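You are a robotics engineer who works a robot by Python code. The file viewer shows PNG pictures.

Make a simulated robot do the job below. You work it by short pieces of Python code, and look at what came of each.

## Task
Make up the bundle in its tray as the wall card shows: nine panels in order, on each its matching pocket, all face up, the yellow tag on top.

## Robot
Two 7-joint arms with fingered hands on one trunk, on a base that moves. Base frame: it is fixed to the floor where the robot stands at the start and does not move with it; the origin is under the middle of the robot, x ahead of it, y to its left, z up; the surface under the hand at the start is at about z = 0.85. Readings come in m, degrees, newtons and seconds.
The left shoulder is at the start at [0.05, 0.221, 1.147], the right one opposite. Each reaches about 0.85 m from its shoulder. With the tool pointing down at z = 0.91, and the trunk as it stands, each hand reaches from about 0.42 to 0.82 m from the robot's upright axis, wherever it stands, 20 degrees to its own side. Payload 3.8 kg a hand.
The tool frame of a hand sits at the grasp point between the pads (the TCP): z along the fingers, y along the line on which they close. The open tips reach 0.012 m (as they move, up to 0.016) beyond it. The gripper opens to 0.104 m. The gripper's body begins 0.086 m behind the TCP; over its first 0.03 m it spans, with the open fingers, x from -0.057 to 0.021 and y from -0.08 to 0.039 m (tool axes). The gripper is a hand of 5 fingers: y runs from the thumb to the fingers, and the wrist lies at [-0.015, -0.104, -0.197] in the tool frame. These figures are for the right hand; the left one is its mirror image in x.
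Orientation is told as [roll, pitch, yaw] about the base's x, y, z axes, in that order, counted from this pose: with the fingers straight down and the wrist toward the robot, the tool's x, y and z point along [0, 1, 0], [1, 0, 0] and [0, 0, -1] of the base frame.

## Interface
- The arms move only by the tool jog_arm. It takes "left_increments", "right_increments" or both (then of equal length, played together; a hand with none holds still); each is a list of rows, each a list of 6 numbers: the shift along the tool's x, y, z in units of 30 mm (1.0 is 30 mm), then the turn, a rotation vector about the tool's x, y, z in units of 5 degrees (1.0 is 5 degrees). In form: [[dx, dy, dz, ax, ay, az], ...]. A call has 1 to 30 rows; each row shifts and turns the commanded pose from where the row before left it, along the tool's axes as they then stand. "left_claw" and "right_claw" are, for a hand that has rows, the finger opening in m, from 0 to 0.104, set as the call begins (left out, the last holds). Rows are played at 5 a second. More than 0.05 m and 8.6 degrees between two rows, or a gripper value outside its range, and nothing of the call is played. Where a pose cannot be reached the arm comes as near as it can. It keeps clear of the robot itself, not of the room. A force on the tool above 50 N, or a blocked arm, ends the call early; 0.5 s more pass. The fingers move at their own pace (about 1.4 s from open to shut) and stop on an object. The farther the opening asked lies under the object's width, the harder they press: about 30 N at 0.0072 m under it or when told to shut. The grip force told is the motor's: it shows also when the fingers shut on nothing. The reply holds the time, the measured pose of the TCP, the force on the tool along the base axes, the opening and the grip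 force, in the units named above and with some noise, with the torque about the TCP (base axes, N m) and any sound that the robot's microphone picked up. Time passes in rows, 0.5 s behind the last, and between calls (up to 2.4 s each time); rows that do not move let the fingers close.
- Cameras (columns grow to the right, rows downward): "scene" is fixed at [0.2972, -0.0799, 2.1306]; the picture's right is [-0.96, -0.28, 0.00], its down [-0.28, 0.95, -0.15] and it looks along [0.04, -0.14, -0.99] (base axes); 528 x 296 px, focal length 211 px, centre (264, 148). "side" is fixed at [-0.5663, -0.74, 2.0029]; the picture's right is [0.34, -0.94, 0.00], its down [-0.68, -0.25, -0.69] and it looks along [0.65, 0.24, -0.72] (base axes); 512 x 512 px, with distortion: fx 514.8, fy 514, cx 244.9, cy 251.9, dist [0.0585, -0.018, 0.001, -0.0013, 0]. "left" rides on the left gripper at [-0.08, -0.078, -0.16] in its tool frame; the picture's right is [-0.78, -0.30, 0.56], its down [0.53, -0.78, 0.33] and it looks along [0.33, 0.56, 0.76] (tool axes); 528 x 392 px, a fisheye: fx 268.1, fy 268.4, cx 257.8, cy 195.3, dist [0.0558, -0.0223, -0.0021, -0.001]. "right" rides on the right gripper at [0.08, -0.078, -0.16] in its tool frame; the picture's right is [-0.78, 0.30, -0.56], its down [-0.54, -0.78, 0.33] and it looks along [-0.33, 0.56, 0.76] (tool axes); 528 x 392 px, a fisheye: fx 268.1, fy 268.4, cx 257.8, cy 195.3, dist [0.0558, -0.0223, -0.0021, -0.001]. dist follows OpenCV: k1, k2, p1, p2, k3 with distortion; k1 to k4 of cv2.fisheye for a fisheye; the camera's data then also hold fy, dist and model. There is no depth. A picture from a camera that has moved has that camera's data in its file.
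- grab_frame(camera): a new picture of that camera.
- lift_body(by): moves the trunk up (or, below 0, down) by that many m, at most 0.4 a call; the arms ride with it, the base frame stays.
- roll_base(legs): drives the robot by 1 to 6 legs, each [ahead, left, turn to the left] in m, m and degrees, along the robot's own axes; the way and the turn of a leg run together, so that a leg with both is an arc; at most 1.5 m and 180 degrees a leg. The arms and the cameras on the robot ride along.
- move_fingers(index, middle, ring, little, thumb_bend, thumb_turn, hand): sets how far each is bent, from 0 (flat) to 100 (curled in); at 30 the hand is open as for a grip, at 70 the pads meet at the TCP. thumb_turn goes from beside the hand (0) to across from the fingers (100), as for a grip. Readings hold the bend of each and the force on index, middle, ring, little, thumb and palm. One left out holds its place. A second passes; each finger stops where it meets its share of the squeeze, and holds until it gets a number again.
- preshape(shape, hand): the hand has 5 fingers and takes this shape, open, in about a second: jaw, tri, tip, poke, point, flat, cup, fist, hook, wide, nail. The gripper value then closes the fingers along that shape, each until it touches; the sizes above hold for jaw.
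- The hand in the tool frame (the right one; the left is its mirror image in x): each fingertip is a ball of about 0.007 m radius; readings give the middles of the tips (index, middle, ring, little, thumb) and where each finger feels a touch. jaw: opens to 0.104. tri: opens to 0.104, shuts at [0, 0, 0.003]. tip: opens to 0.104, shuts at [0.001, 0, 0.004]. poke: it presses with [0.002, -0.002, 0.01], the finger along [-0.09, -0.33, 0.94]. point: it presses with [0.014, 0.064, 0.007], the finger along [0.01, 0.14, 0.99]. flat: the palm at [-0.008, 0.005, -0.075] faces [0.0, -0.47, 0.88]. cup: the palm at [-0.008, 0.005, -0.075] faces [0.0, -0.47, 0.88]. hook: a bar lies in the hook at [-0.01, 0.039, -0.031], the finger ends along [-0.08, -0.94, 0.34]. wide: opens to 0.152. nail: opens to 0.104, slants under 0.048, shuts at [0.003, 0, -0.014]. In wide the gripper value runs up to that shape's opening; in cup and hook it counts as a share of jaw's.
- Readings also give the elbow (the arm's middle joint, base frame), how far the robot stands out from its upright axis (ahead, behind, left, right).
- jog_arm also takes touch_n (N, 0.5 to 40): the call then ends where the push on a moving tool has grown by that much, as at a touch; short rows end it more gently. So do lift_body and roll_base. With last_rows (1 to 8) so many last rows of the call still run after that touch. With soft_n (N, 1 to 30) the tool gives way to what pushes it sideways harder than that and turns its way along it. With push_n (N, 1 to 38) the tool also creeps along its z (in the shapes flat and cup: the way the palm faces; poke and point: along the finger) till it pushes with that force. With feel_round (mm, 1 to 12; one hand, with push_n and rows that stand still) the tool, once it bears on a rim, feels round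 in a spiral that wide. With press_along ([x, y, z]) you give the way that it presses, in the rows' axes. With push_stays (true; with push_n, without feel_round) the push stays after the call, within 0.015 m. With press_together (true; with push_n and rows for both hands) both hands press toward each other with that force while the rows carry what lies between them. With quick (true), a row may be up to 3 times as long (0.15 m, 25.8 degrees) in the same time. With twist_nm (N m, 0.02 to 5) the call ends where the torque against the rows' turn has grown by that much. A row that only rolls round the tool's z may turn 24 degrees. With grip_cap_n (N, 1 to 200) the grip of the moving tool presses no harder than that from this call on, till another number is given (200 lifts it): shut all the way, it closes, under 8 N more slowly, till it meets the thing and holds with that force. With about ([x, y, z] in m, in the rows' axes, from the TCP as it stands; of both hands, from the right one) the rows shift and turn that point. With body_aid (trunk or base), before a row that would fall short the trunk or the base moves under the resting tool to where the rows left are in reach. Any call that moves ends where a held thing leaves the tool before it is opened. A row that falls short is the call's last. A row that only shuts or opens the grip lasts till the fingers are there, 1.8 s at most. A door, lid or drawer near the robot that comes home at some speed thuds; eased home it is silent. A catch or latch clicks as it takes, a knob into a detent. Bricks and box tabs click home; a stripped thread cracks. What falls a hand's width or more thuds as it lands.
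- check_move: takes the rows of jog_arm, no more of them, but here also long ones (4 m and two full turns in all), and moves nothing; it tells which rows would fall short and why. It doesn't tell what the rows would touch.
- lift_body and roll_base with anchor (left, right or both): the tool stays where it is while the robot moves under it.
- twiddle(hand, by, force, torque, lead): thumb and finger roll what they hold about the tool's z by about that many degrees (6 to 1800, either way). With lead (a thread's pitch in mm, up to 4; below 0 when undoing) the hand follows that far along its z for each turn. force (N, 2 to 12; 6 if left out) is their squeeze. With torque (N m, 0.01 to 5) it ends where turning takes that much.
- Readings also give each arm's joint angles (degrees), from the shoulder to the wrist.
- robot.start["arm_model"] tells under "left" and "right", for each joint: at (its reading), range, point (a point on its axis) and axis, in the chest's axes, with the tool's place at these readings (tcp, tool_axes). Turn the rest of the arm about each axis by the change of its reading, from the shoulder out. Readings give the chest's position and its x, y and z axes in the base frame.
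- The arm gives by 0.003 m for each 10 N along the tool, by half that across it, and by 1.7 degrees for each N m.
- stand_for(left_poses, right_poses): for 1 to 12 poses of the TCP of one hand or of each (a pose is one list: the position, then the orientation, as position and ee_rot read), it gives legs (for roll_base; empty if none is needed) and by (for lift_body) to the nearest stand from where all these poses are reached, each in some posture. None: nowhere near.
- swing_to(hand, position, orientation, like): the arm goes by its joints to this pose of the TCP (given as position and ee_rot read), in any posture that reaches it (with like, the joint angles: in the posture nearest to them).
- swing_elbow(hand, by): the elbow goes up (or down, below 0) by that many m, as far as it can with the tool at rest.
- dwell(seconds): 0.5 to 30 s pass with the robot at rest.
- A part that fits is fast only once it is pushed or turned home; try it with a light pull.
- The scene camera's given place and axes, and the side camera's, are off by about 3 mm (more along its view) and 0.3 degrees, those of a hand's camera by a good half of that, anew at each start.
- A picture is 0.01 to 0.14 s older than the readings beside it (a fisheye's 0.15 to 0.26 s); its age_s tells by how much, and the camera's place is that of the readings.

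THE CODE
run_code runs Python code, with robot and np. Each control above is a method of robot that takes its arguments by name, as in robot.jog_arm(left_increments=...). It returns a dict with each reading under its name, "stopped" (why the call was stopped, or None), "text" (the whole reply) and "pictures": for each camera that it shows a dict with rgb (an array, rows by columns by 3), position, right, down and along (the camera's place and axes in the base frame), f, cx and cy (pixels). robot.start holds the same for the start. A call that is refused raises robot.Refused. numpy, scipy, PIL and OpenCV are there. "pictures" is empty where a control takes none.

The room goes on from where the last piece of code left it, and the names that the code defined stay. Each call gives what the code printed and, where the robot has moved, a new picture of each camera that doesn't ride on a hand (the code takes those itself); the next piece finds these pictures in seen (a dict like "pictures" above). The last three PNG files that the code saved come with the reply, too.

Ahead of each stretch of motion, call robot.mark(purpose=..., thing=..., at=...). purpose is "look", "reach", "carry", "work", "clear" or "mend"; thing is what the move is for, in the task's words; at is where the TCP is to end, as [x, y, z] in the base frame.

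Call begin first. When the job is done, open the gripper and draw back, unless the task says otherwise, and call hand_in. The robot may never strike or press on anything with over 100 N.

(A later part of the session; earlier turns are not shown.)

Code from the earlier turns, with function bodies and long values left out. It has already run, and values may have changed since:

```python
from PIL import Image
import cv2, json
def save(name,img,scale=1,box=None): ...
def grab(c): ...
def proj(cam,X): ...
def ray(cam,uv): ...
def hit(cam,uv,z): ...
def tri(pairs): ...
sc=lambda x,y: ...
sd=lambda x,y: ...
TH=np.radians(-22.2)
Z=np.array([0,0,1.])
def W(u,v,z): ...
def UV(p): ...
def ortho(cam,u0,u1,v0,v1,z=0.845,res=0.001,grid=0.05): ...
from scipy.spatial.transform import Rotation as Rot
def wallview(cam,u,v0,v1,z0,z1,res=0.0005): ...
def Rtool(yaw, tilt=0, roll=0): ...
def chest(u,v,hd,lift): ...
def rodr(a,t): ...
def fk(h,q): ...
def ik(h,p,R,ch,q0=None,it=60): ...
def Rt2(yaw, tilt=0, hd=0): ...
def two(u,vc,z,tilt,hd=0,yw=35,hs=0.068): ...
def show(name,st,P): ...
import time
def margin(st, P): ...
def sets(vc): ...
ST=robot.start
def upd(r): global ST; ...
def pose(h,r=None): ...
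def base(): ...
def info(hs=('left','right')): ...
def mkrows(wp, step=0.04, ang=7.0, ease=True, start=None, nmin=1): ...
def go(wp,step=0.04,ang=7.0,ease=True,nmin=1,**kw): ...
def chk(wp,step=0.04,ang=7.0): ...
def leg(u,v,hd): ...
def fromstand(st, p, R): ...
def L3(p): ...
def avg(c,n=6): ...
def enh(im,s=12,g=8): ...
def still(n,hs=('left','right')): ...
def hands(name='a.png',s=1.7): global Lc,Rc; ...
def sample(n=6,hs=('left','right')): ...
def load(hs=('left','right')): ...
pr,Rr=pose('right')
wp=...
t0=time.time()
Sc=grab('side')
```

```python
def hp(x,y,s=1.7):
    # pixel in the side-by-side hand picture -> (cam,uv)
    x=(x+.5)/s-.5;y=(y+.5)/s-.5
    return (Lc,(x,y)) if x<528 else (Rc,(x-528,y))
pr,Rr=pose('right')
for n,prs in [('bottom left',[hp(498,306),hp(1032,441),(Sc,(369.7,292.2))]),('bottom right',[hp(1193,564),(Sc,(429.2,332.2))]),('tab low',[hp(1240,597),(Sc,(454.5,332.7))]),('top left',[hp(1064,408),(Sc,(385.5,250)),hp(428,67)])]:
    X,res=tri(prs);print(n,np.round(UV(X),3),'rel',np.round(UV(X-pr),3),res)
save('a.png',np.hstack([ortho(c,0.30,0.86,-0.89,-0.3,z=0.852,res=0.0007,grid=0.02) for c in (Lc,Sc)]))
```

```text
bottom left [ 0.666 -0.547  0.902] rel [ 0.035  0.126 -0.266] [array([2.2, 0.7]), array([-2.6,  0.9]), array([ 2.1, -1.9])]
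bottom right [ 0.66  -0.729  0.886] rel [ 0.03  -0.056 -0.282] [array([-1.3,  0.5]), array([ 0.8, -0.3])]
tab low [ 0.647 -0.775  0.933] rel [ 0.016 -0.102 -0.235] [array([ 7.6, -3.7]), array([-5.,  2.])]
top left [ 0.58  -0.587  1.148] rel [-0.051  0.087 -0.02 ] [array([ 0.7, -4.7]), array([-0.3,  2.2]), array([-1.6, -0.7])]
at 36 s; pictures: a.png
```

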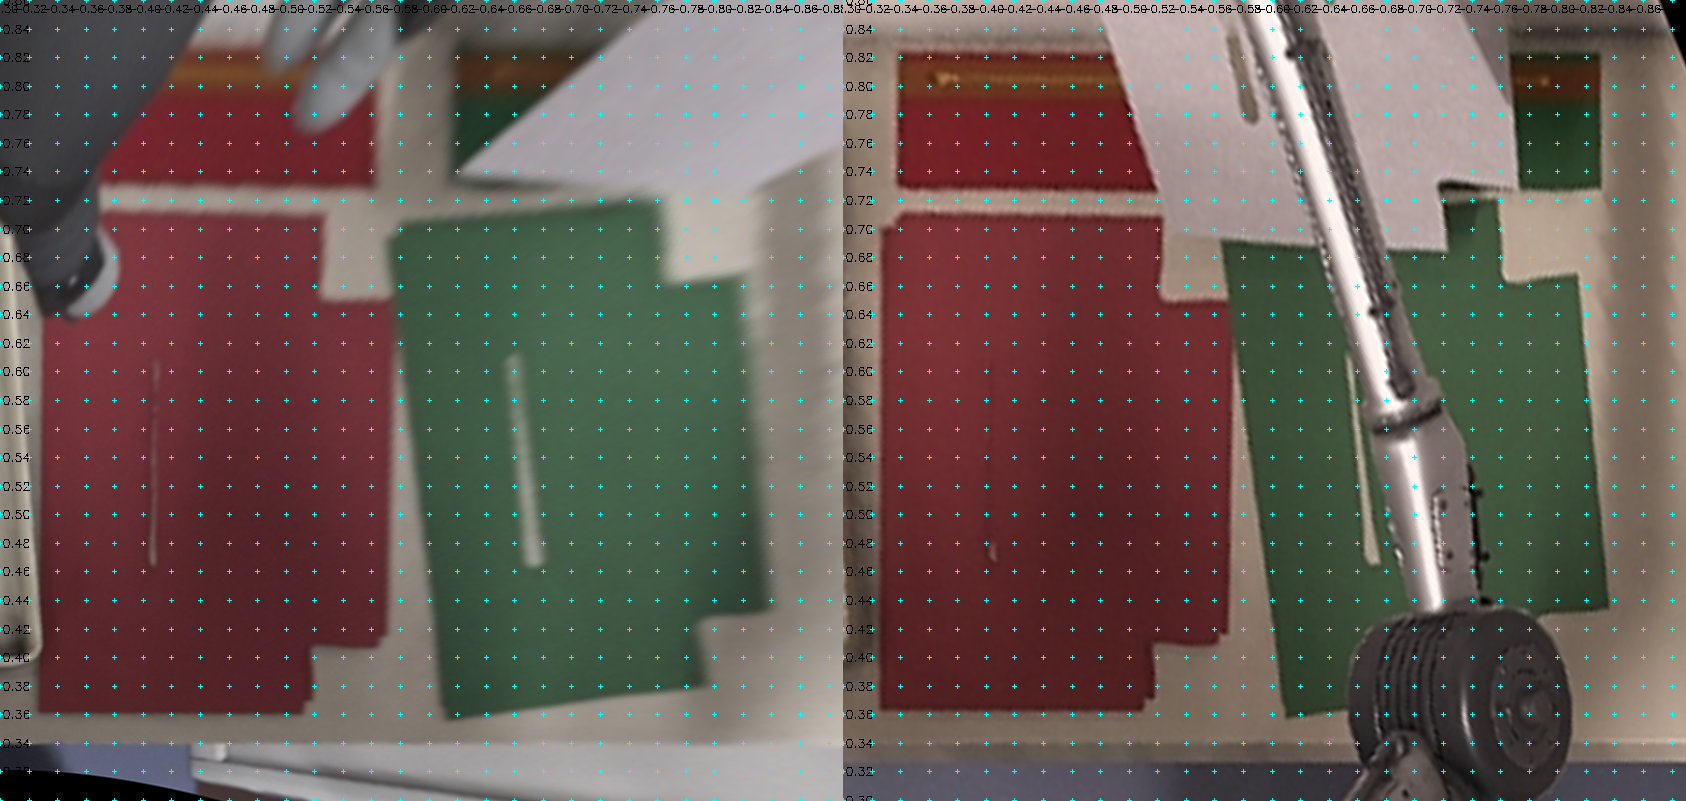

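```python
def chest(u,v,hd,lift):
    Rz=Rot.from_euler('z',np.radians(hd)+TH).as_matrix()
    a=np.radians(8.1-60*lift)
    A=Rot.from_euler('y',a).as_matrix()
    return W(u,v,0)+Rz@np.array([0.013-0.30*lift,0,1.152+lift]),Rz@A
TC=np.array([0.580,-0.157]);THD=4.2
def T(x,y,z):
    c,s=np.cos(np.radians(THD)),np.sin(np.radians(THD));return W(TC[0]+c*x-s*y,TC[1]+s*x+c*y,z)
tests={'right':[('top',T(.145,0,1.16),Rtool(4,20)),('mid',T(0,.012,1.02),Rtool(4,12)),('lay',T(-.09,.022,.87),Rtool(4)),('redP',W(.435,-.43,.864),Rtool(0)),('redMid',W(.5,-.43,1.0),Rtool(0,10)),('grP',W(.437,-.70,.864),Rtool(6)),
 ('gK45',W(.778,-.72,.864),Rtool(-45)),('gK55',W(.776,-.72,.864),Rtool(-55)),('rK45',W(.778,-.45,.864),Rtool(-45)),('rK55',W(.776,-.45,.864),Rtool(-55)),('tK',T(0,.01,.87),Rtool(45))],
 'left':[('top',T(.145,0,1.16),Rtool(4,20)),('mid',T(0,.012,1.02),Rtool(4,12)),('lay',T(-.09,.022,.87),Rtool(4)),('bP',W(.435,.16,.864),Rtool(0)),('bK',W(.778,.145,.864),Rtool(-50)),('tK',T(0,.01,.87),Rtool(44))]}
for st in [(0.10,-0.27,0,0.06),(0.11,-0.28,8,0.06),(0.11,-0.30,5,0.03)]:
    print(st)
    for h in tests:
        for n,p,R in tests[h]:
            q,e,el=ik(h,p,R,chest(*st),q0=[40,35,-35,100,35,-75,25])
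            print('  ',h,n,np.round(q),round(e,3),np.round(UV(el),2))
```

```text
(0.1, -0.27, 0, 0.06)
   right top [ 78. -10. -49.  70.   9. -86.  47.] 0.0 [ 0.41 -0.42  1.15]
   right mid [  54.   -3.  -59.  101.    1. -101.   57.] 0.0 [ 0.37 -0.45  1.03]
   right lay [ 35.  -0. -67. 102.  -5. -98.  62.] 0.0 [ 0.29 -0.46  0.96]
   right redP [ 11.  56. -42. 141.  13. -82.  63.] 0.013 [ 0.18 -0.72  1.03]
   right redMid [ 34.  50. -35. 141.  28. -97.  56.] 0.023 [ 0.25 -0.7   1.04]
   right grP [-50.  50.  42. 125.  62. -50.  -2.] 0.0 [ 0.01 -0.73  1.09]
   right gK45 [ 60.  28. -28.  41.  13. -64.  47.] 0.0 [ 0.37 -0.61  1.08]
   right gK55 [ 62.  25. -29.  37.   7. -67.  57.] 0.0 [ 0.38 -0.6   1.09]
   right rK45 [ 59.   6. -38.  50.  -1. -81.  70.] 0.0 [ 0.39 -0.5   1.06]
   right rK55 [ 62.   2. -38.  42.  -4. -85.  78.] 0.0 [ 0.39 -0.48  1.07]
   right tK [ 46.   7. -58.  89.  29. -70.  16.] 0.0 [ 0.34 -0.5   1.  ]
   left top [ 67.  23. -37. 100.  19. -92.  40.] 0.0 [0.39 0.05 1.1 ]
   left mid [ 39.  35. -38. 131.  15. -99.  51.] 0.0 [0.3  0.1  1.02]
   left lay [ 16.  42. -42. 134.   8. -89.  58.] 0.0 [0.2  0.13 0.99]
   left bP [-51.  49.  41. 127.  55. -51.   8.] 0.0 [0.   0.18 1.09]
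   left bK [ 72.  29. -31.  15.  76. -66. -80.] 0.032 [0.39 0.08 1.13]
   left tK [  32.   18.  -44.  107.   -6. -110.   80.] 0.0 [0.28 0.02 0.97]
(0.11, -0.28, 8, 0.06)
   right top [ 75.  -1. -48.  81.   7. -93.  49.] 0.0 [ 0.45 -0.43  1.13]
   right mid [  52.    3.  -57.  107.   -1. -107.   60.] 0.0 [ 0.4  -0.45  1.02]
   right lay [  33.    4.  -64.  107.   -6. -102.   66.] 0.0 [ 0.33 -0.47  0.96]
   right redP [ 22.  64. -54. 141.  16. -84.  77.] 0.04 [ 0.27 -0.74  1.07]
   right redMid [  41.   59.  -39.  141.   38. -100.   66.] 0.051 [ 0.32 -0.72  1.09]
   right grP [-61.  36.  52. 130.  63. -49.  -6.] 0.0 [ 0.01 -0.71  1.1 ]
   right gK45 [ 44.  42. -22.  62.  17. -71.  52.] 0.0 [ 0.36 -0.66  1.05]
   right gK55 [ 47.  39. -22.  59.  11. -76.  61.] 0.0 [ 0.37 -0.64  1.05]
   right rK45 [ 50.  18. -34.  67.   0. -89.  72.] 0.0 [ 0.4  -0.54  1.03]
   right rK55 [ 52.  14. -33.  62.  -3. -94.  80.] 0.0 [ 0.41 -0.52  1.03]
   right tK [ 42.  14. -54.  98.  27. -73.  21.] 0.0 [ 0.37 -0.52  0.99]
   left top [ 69.  15. -41.  95.  19. -89.  38.] 0.0 [0.37 0.04 1.11]
   left mid [ 43.  28. -42. 127.  15. -97.  48.] 0.0 [0.28 0.09 1.01]
   left lay [ 21.  36. -46. 131.   9. -88.  53.] 0.0 [0.18 0.11 0.98]
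   left bP [-42.  62.  30. 123.  57. -48.  11.] 0.0 [0.   0.2  1.11]
   left bK [ 74.  21. -32.  15.  73. -63. -80.] 0.047 [0.37 0.07 1.13]
   left tK [  35.   13.  -48.  103.   -6. -108.   77.] 0.0 [0.27 0.01 0.97]
(0.11, -0.3, 5, 0.03)
   right top [ 83.  -9. -48.  73.   8. -93.  49.] 0.0 [ 0.45 -0.43  1.13]
   right mid [  59.   -5.  -58.  102.    1. -109.   59.] 0.0 [ 0.41 -0.45  1.02]
   right lay [  39.   -2.  -66.  105.   -5. -106.   65.] 0.0 [ 0.34 -0.46  0.94]
   right redP [ 27.  51. -52. 141.  18. -99.  69.] 0.046 [ 0.28 -0.72  0.99]
   right redMid [  57.   51.  -47.  141.   41. -108.   69.] 0.044 [ 0.36 -0.71  1.06]
   right grP [-55.  37.  52. 136.  62. -56.  -2.] 0.0 [ 0.01 -0.72  1.06]
   right gK45 [ 49.  39. -23.  66.  16. -77.  53.] 0.0 [ 0.37 -0.67  1.02]
   right gK55 [ 51.  36. -24.  64.  10. -82.  61.] 0.0 [ 0.38 -0.66  1.02]
   right rK45 [ 55.  13. -36.  67.  -0. -93.  72.] 0.0 [ 0.41 -0.55  1.01]
   right rK55 [ 58.  10. -36.  62.  -4. -98.  79.] 0.0 [ 0.42 -0.53  1.01]
   right tK [ 48.   8. -56.  96.  27. -77.  22.] 0.0 [ 0.38 -0.52  0.97]
   left top [ 73.  21. -37.  99.  23. -93.  37.] 0.0 [0.39 0.03 1.09]
   left mid [  45.   34.  -36.  132.   21. -101.   48.] 0.0 [0.3  0.09 1.  ]
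   left lay [ 20.  43. -39. 138.  14. -92.  54.] 0.0 [0.19 0.12 0.96]
   left bP [-40.  49.  42. 125.  61. -59.  -0.] 0.0 [0.   0.15 1.04]
   left bK [ 78.  26. -31.  15.  74. -69. -80.] 0.036 [0.39 0.06 1.12]
   left tK [  30.   12.  -37.  112.  -13. -112.   67.] 0.0 [ 0.27 -0.02  0.92]
at 36 s; pictures: none, as the robot has not moved
```

```python
SC=(0.095,-0.27,3)
top=(T(.125,0.0,1.18),Rtool(THD,20))
restL=(W(.53,.17,1.02),Rtool(-35,10))
wp={'right':[fromstand(SC,*top)],'left':[fromstand(SC,*restL)]}
print([np.round(UV(wp[h][0][0]),3) for h in wp])
r=chk(wp,0.03)
if 'every row is in reach' in r['text']:
    robot.mark(purpose='carry',thing='green panel',at=L3(top[0]))
    t0=time.time()
    go(wp,step=0.03);info()
    upd(robot.roll_base(legs=[leg(*SC)]));info();print(time.time()-t0)
    hands()
    Sc=grab('side');save('b.png',Sc['rgb'],4,(150,100,400,350))
```

```text
[array([ 0.628, -0.488,  1.18 ]), array([ 0.559, -0.132,  1.02 ])]
every row is in reach
left fingertips at the last pose, as now bent (base frame): [[0.468, -0.362, 1.021], [0.484, -0.357, 1.021], [0.501, -0.353, 1.025], [0.515, -0.348, 1.037], [0.46, -0.308, 1.012]]
right fingertips at the last pose, as now bent (base frame): [[0.409, -0.694, 1.181], [0.399, -0.705, 1.181], [0.383, -0.715, 1.183], [0.372, -0.725, 1.194], [0.396, -0.688, 1.181]]
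t 39.1 base [ 1.00e-02 -4.18e-01 -1.48e+01] chest [-0.1532, -0.3886, 1.2137] [0.7953, -0.6012, -0.0777]
left uvz [ 0.5589 -0.1325  1.0193] rot [ -0.1 -10.2 -52.9] F [0.0, -0.5, -0.1] w 0.0407 g 0.0 ff [0.0, 0.0, 0.0, 0.0, 0.0, 0.0] q [ 48  99 -51 102 130 -45 -50] el [0.17 0.07 1.24]
right uvz [ 0.6275 -0.4892  1.181 ] rot [  0.2 -20.3 -13.6] F [-0.2, -0.1, -0.5] w 0.0041 g 30.1 ff [0.0, 0.1, 0.0, 0.1, 0.0, 0.0] q [ 82  -2 -53  78  15 -91  52] el [ 0.27 -0.68  1.17]
t 41.1 base [ 0.098 -0.271  2.8  ] chest [-0.017, -0.2829, 1.214] [0.9409, -0.3293, -0.0786]
left uvz [0.5297 0.171  1.0185] rot [ -0.1 -10.3 -35.1] F [0.3, -0.5, 0.0] w 0.0407 g 0.1 ff [0.0, 0.1, 0.0, 0.1, 0.0, 0.0] q [ 48  99 -51 102 130 -45 -50] el [0.1  0.24 1.24]
right uvz [ 0.7043 -0.1475  1.181 ] rot [ -0.1 -20.2   3.8] F [-0.8, 0.7, 0.1] w 0.0042 g 30.6 ff [0.0, 0.1, 0.1, 0.1, 0.1, 0.0] q [ 82  -3 -53  78  15 -91  52] el [ 0.43 -0.44  1.17]
14.115551948547363
at 42 s; pictures: scene, side, a.png, b.png
```

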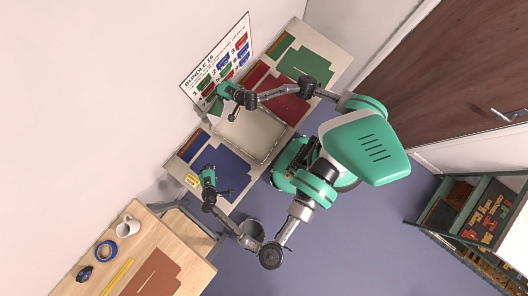

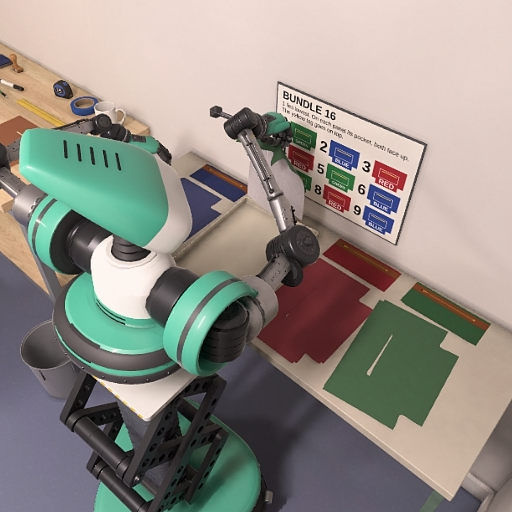

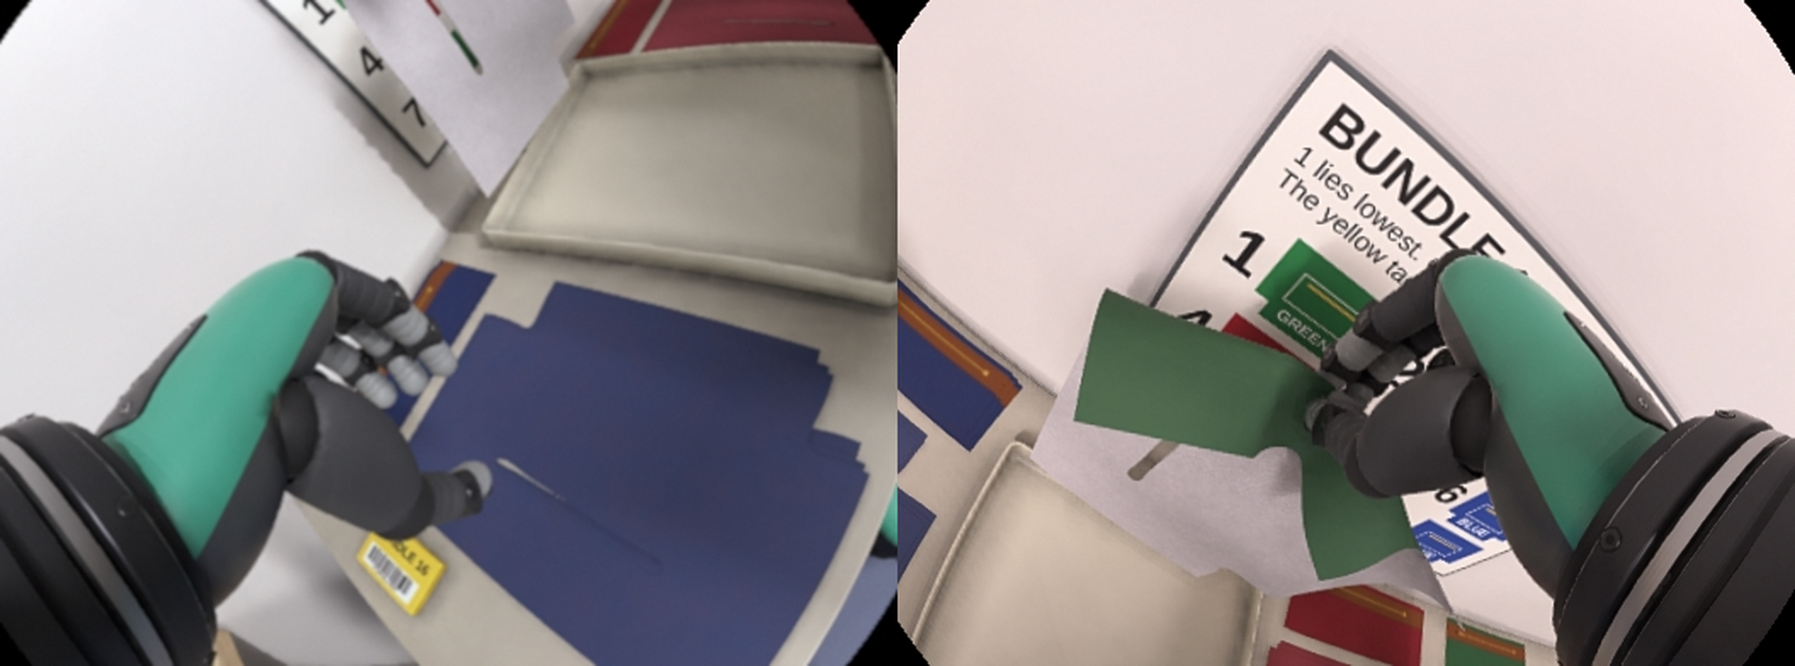

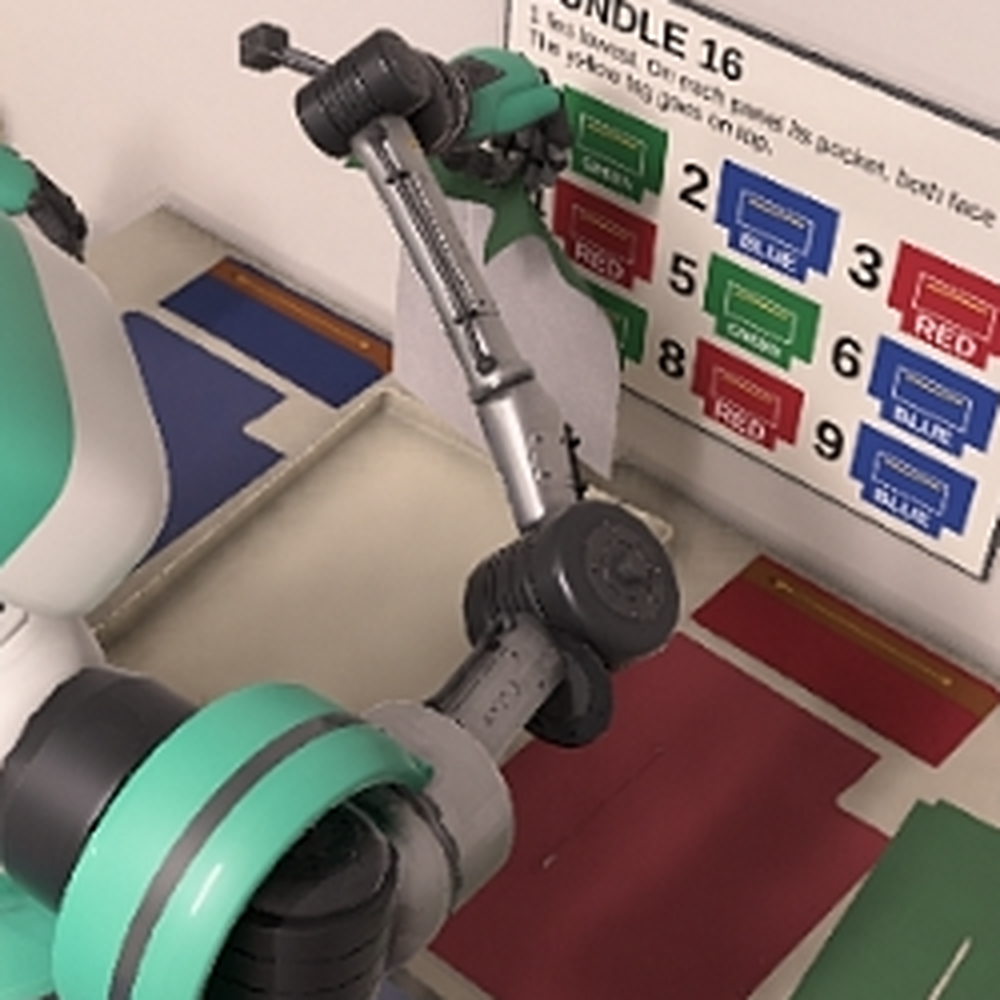

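```python
hands()
def TT(p):
    q=UV(p);c,s=np.cos(np.radians(THD)),np.sin(np.radians(THD));d=q[:2]-TC
    return np.array([c*d[0]+s*d[1],-s*d[0]+c*d[1],q[2]])
wp={'right':[(T(.135,0,1.135),Rtool(THD,20)),(T(.085,.004,1.085),Rtool(THD,17)),(T(0,.012,1.01),Rtool(THD,12)),(T(-.062,.02,.93),Rtool(THD,5)),(T(-.088,.022,.872),Rtool(THD,0))]}
chk(wp,0.025)
```

```text
every row is in reach
right fingertips at the last pose, as now bent (base frame): [[0.412, -0.316, 0.869], [0.406, -0.33, 0.869], [0.395, -0.345, 0.872], [0.391, -0.359, 0.884], [0.398, -0.315, 0.873]]
at 43 s; pictures: scene, side, a.png
```

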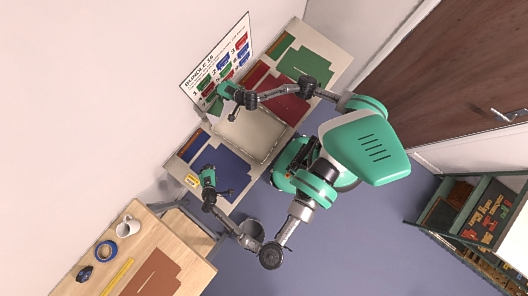

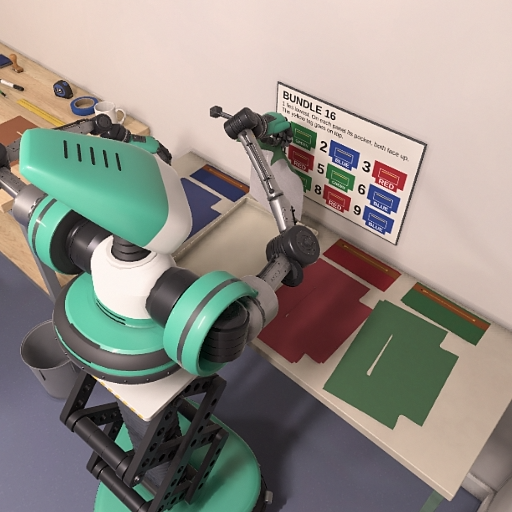

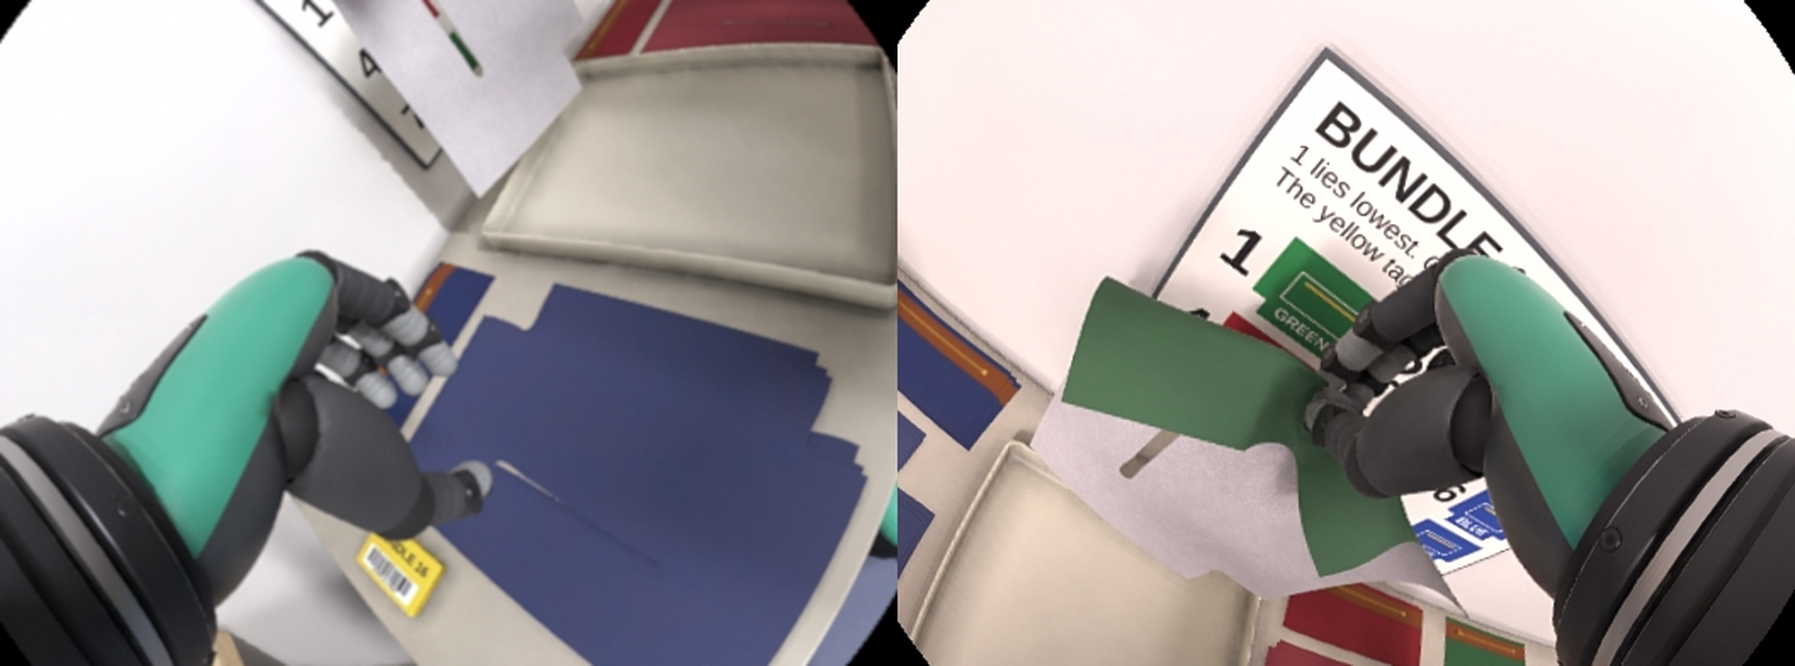

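```python
for n,prs in [('bottom left',[hp(480,196),hp(1031,446)]),('bottom right',[hp(583,89),hp(1189,579)]),('rim far left',[hp(484,240),hp(1010,444)]),('rim far right',[hp(574,61),hp(1259,597)])]:
    X,res=tri(prs);print(n,np.round(TT(X),3),res)
print(TT(pose('right')[0]))
for uv in [(484,240),(880,46),(574,61),(896,308)]:
    c,p=hp(*uv);print(np.round(TT(hit(c,p,0.872)),3))
```

```text
bottom left [0.174 0.116 0.914] [array([ 0.3, -0.1]), array([-0.1, -0.4])]
bottom right [ 0.134 -0.062  0.899] [array([-0.3,  0.1]), array([0.1, 0.3])]
rim far left [0.185 0.14  0.87 ] [array([ 1. , -0.2]), array([-0.2, -1.1])]
rim far right [ 0.15  -0.123  0.907] [array([ 5.8, -3.2]), array([-3.2, -7.9])]
[1.24612144e-01 3.32901892e-04 1.18100000e+00]
[0.185 0.142 0.872]
[-0.194 -0.166  0.872]
[ 0.205 -0.175  0.872]
[-0.195  0.147  0.872]
at 43 s; pictures: none, as the robot has not moved
```

```python
wp={'right':[(T(.128,0.002,1.135),Rtool(THD,20)),(T(.088,.006,1.075),Rtool(THD,17)),(T(0.005,.013,1.0),Rtool(THD,12)),(T(-.055,.02,.93),Rtool(THD,5))]}
robot.mark(purpose='carry',thing='green panel',at=L3(T(-.088,.022,.872)))
t0=time.time()
go(wp,step=0.025);info(['right']);print(time.time()-t0)
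hands()
def tortho(cam,z=0.854,res=0.0007,x0=-0.22,x1=0.22,y0=-0.17,y1=0.17,grid=True):
    xs=np.arange(x1,x0,-res);ys=np.arange(y1,y0,-res)
    o=T(0,0,z);ex=T(1,0,z)-o;ey=T(0,1,z)-o
    X=o+xs[:,None,None]*ex+ys[None,:,None]*ey
    m=proj(cam,X).astype(np.float32)
    im=cv2.remap(np.ascontiguousarray(cam['rgb']).astype(np.uint8),m[...,0],m[...,1],cv2.INTER_CUBIC)
    px=lambda x,y:(int(round((y1-y)/res)),int(round((x1-x)/res)))
    if grid:
        for x in np.arange(-.2,.21,.02):
            cv2.putText(im,'%.2f'%x,(1,px(x,0)[1]+4),0,0.35,(0,0,0),1)
            for y in np.arange(-.16,.17,.02): cv2.circle(im,px(x,y),1,(0,255,255),-1)
        for y in np.arange(-.16,.17,.04): cv2.putText(im,'%.2f'%y,(px(0,y)[0]-16,10),0,0.35,(0,0,0),1)
        for x,y in [(.1725,.1225),(-.1725,.1225),(.1725,-.0675),(-.1725,-.0675),(.12,-.1225),(-.12,-.1225)]: cv2.drawMarker(im,px(x,y),(255,255,0),0,12,1)
    return im
save('b.png',np.hstack([tortho(c) for c in (Lc,Rc,grab('scene'))]))
```

```text
t 46.9 base [ 0.098 -0.272  2.8  ] chest [-0.0192, -0.2848, 1.2138] [0.9409, -0.3297, -0.0781]
right uvz [ 0.5232 -0.1443  0.9297] rot [ 0.1 -4.7  3.9] F [-0.9, -0.6, 0.4] w 0.0042 g 30.2 ff [0.0, 0.1, 0.0, 0.0, 0.0, 0.0] q [  55    6  -72  105   10 -100   73] el [ 0.37 -0.48  1.03]
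15.910255432128906
at 47 s; pictures: scene, side, a.png, b.png
```

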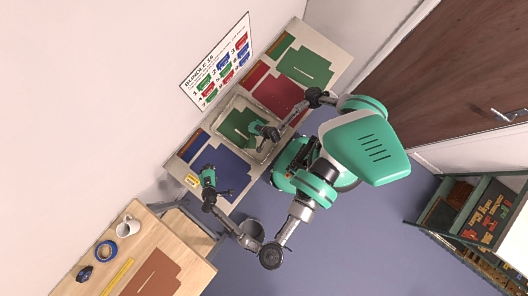

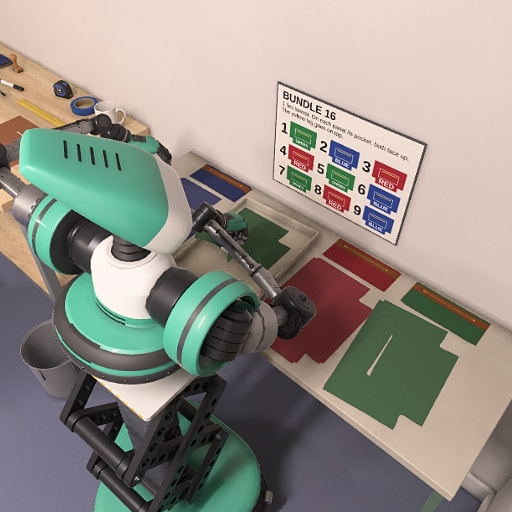

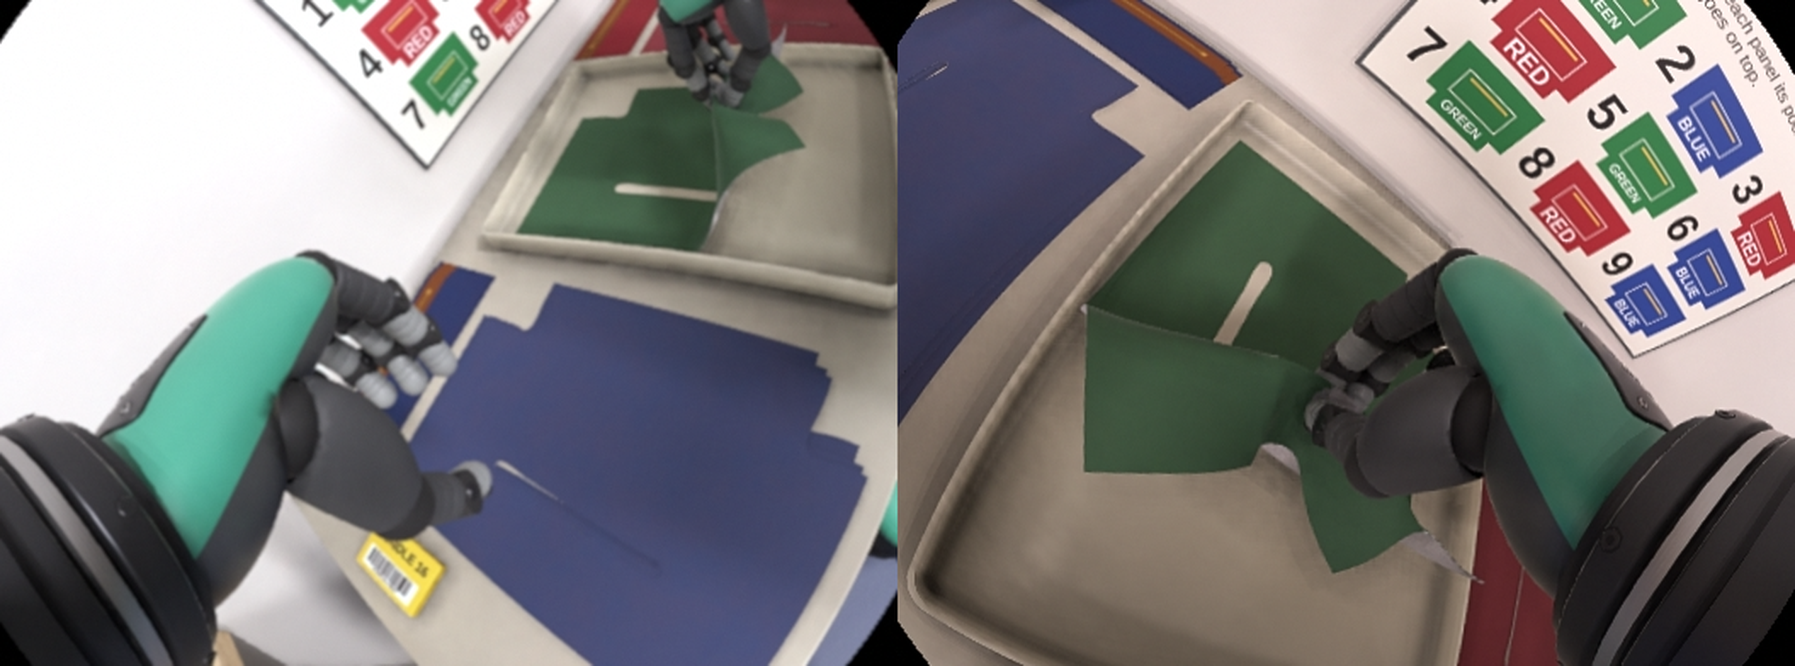

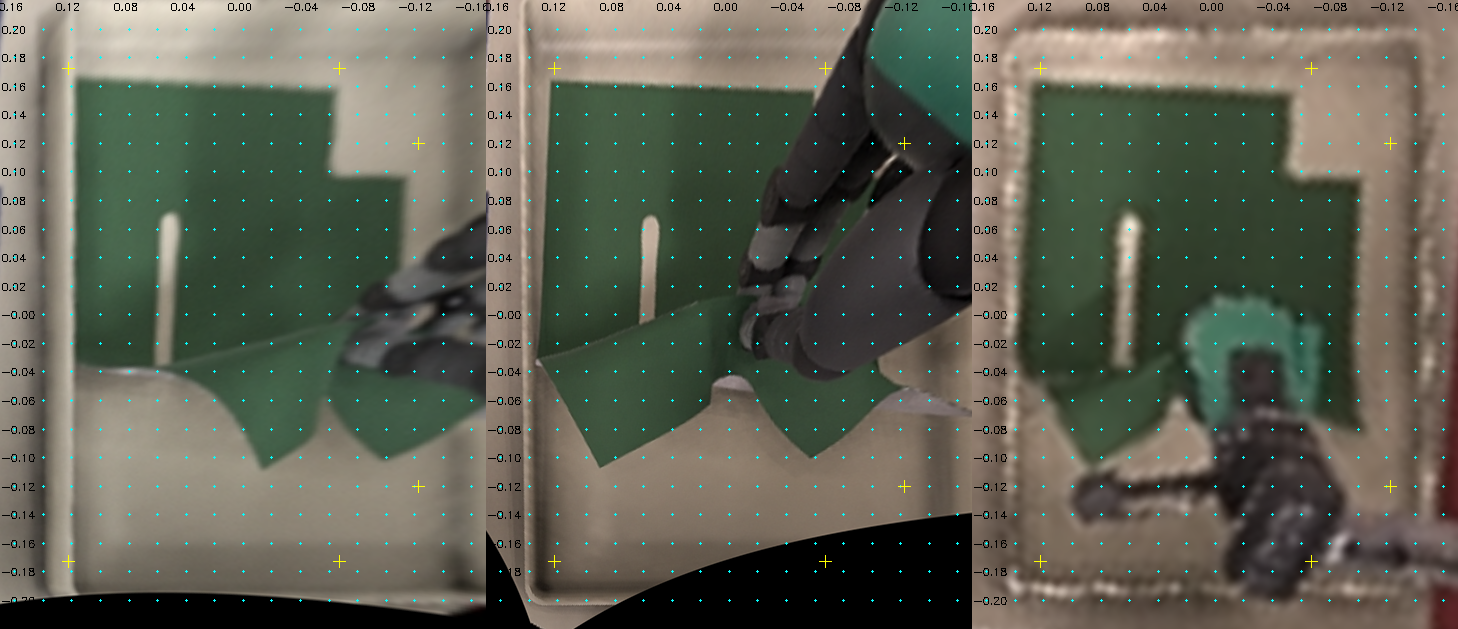

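```python
t0=time.time()
go({'right':[(T(-.077,.014,.895),Rtool(THD,2)),(T(-.087,.011,.872),Rtool(THD,0))]},step=0.02);info(['right'])
robot.mark(purpose='clear',thing='green panel',at=L3(T(-.08,0.0,.95)))
upd(robot.jog_arm(**still(1,['right']),right_claw=0.07));info(['right'])
go({'right':[(T(-.087,.011,.90),Rtool(THD,0)),(T(-.06,-.03,.96),Rtool(-3,3))]},step=0.03,right_claw=0.09);info(['right']);print(time.time()-t0)
hands()
save('b.png',np.hstack([tortho(c) for c in (Lc,Rc,grab('scene'))]))
```

```text
t 48.6 base [ 0.098 -0.272  2.8  ] chest [-0.0192, -0.2849, 1.2138] [0.9409, -0.3297, -0.0781]
right uvz [ 0.492  -0.1506  0.8727] rot [ 0.1 -0.2  4.4] F [0.5, 0.1, 0.7] w 0.0026 g 30.2 ff [0.0, 0.0, 0.0, 0.0, 0.0, 0.0] q [ 48   9 -75 105   9 -97  75] el [ 0.35 -0.5   1.01]
t 49.6 base [ 0.098 -0.272  2.8  ] chest [-0.0192, -0.2849, 1.2138] [0.9409, -0.3297, -0.0781]
right uvz [ 0.492  -0.1504  0.8731] rot [ 0.1 -0.3  4.4] F [-0.6, 0.0, 0.8] w 0.0704 g 0.0 ff [0.0, 0.0, 0.1, 0.0, 0.0, 0.0] q [ 48   9 -75 105   9 -97  75] el [ 0.35 -0.5   1.01]
t 51.2 base [ 0.098 -0.272  2.8  ] chest [-0.0192, -0.285, 1.2137] [0.9409, -0.3296, -0.0782]
right uvz [ 0.5245 -0.1914  0.9597] rot [-0.2 -2.9 -2.9] F [-1.0, 1.3, 0.0] w 0.0912 g 0.1 ff [0.0, 0.0, 0.1, 0.0, 0.0, 0.1] q [  54   10  -67  111   13 -109   74] el [ 0.37 -0.51  1.03]
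14.526246309280396
at 51 s; pictures: scene, side, a.png, b.png
```

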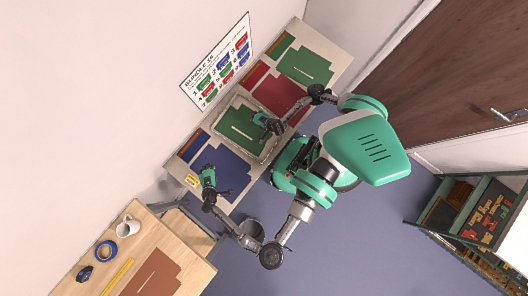

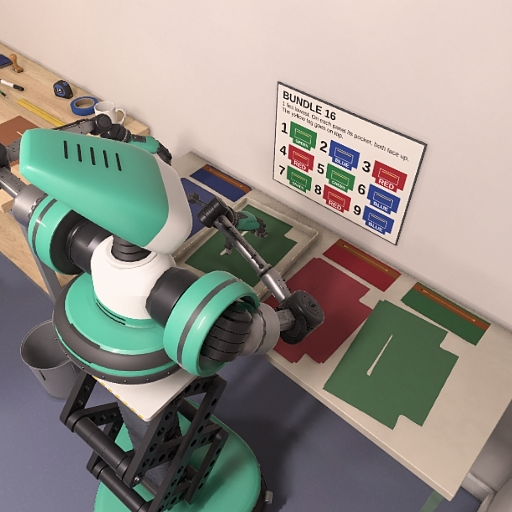

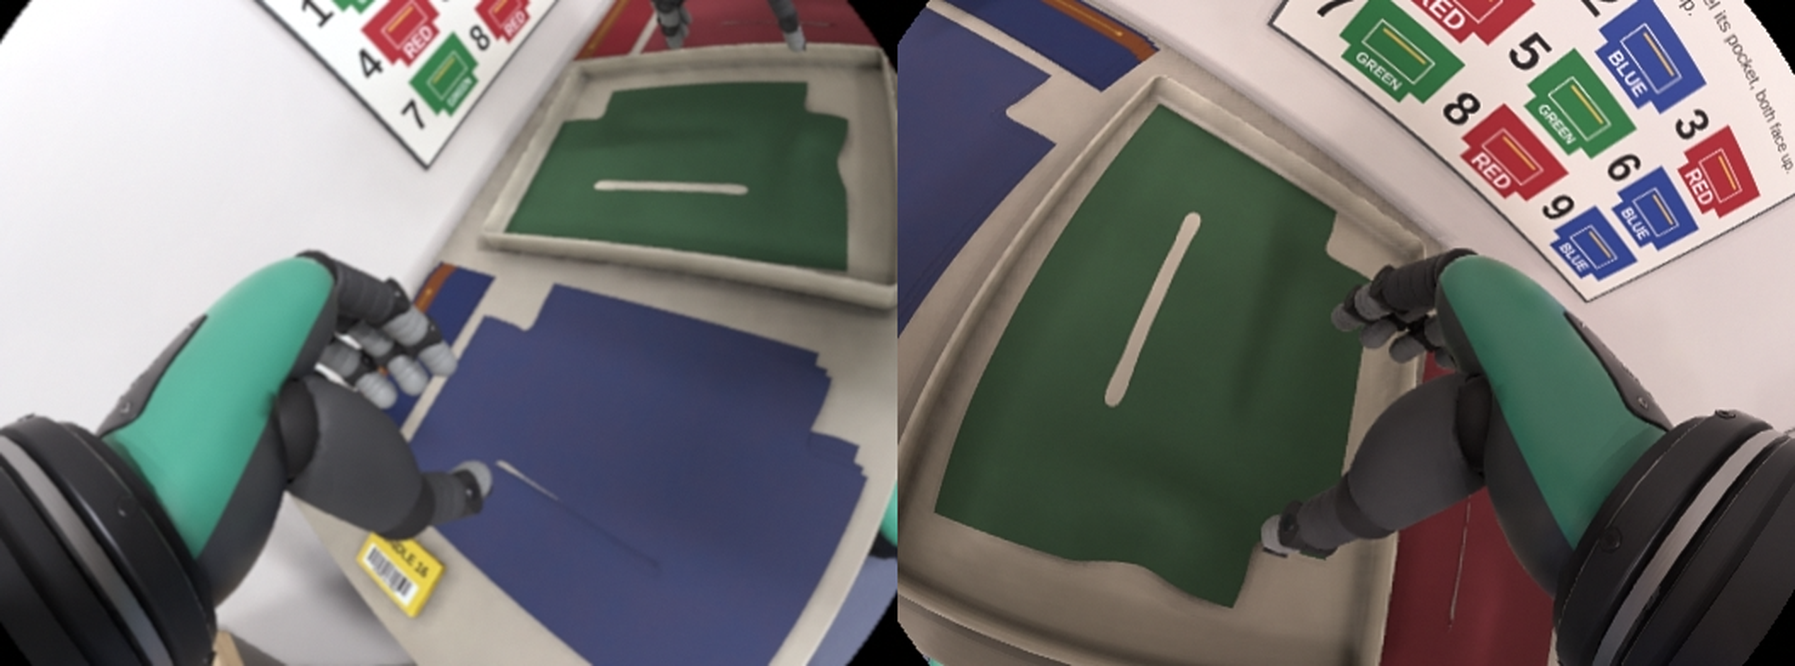

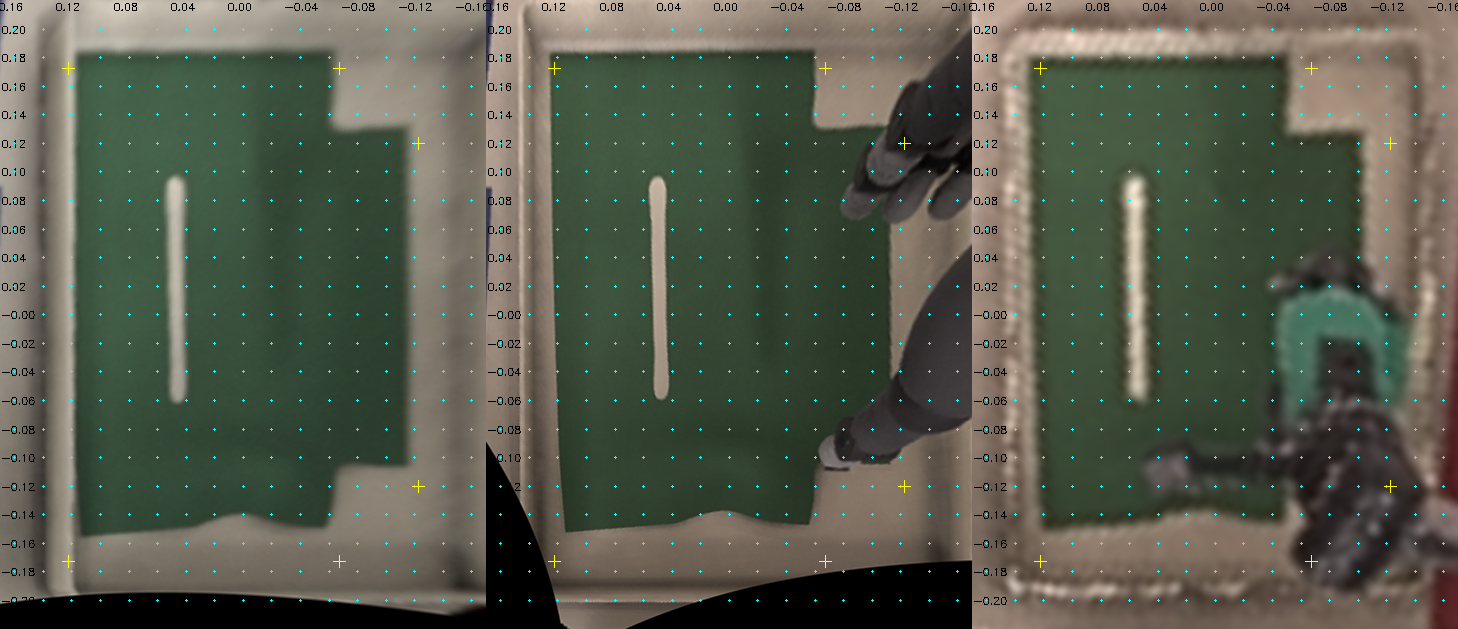

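```python
hv=(W(.765,-.712,.885),Rtool(-60,0.3))
wp={'right':[(W(.64,-.42,.965),Rtool(-28,3)),(W(.745,-.66,.925),Rtool(-56,1)),hv]}
r=chk({'right':wp['right']+[(hv[0]-0.024*Z,hv[1])]})
if 'every row is in reach' in r['text']:
    robot.mark(purpose='reach',thing='green pocket',at=L3(hv[0]-0.02*Z))
    go(wp,right_claw=0.085);info(['right'])
    Rc=grab('right');Sc=grab('side')
    save('a.png',Rc['rgb'],2.5)
    save('b.png',np.hstack([ortho(c,0.68,0.86,-0.87,-0.57,z=0.853,res=0.0004,grid=0.02) for c in (Rc,Sc)]))
```

```text
every row is in reach
right fingertips at the last pose, as now bent (base frame): [[0.452, -0.999, 0.856], [0.435, -1.001, 0.856], [0.418, -1.003, 0.86], [0.403, -1.005, 0.877], [0.431, -0.896, 0.857]]
t 55.1 base [ 0.098 -0.272  2.8  ] chest [-0.019, -0.2851, 1.2134] [0.9408, -0.3297, -0.0786]
right uvz [ 0.7638 -0.713   0.8841] rot [  0.1  -0.  -59.7] F [0.1, -0.6, -0.3] w 0.083 g 0.1 ff [0.1, 0.0, 0.0, 0.0, 0.0, 0.1] q [ 61  35 -40  48  17 -76  68] el [ 0.37 -0.63  1.09]
at 55 s; pictures: scene, side, a.png, b.png
```

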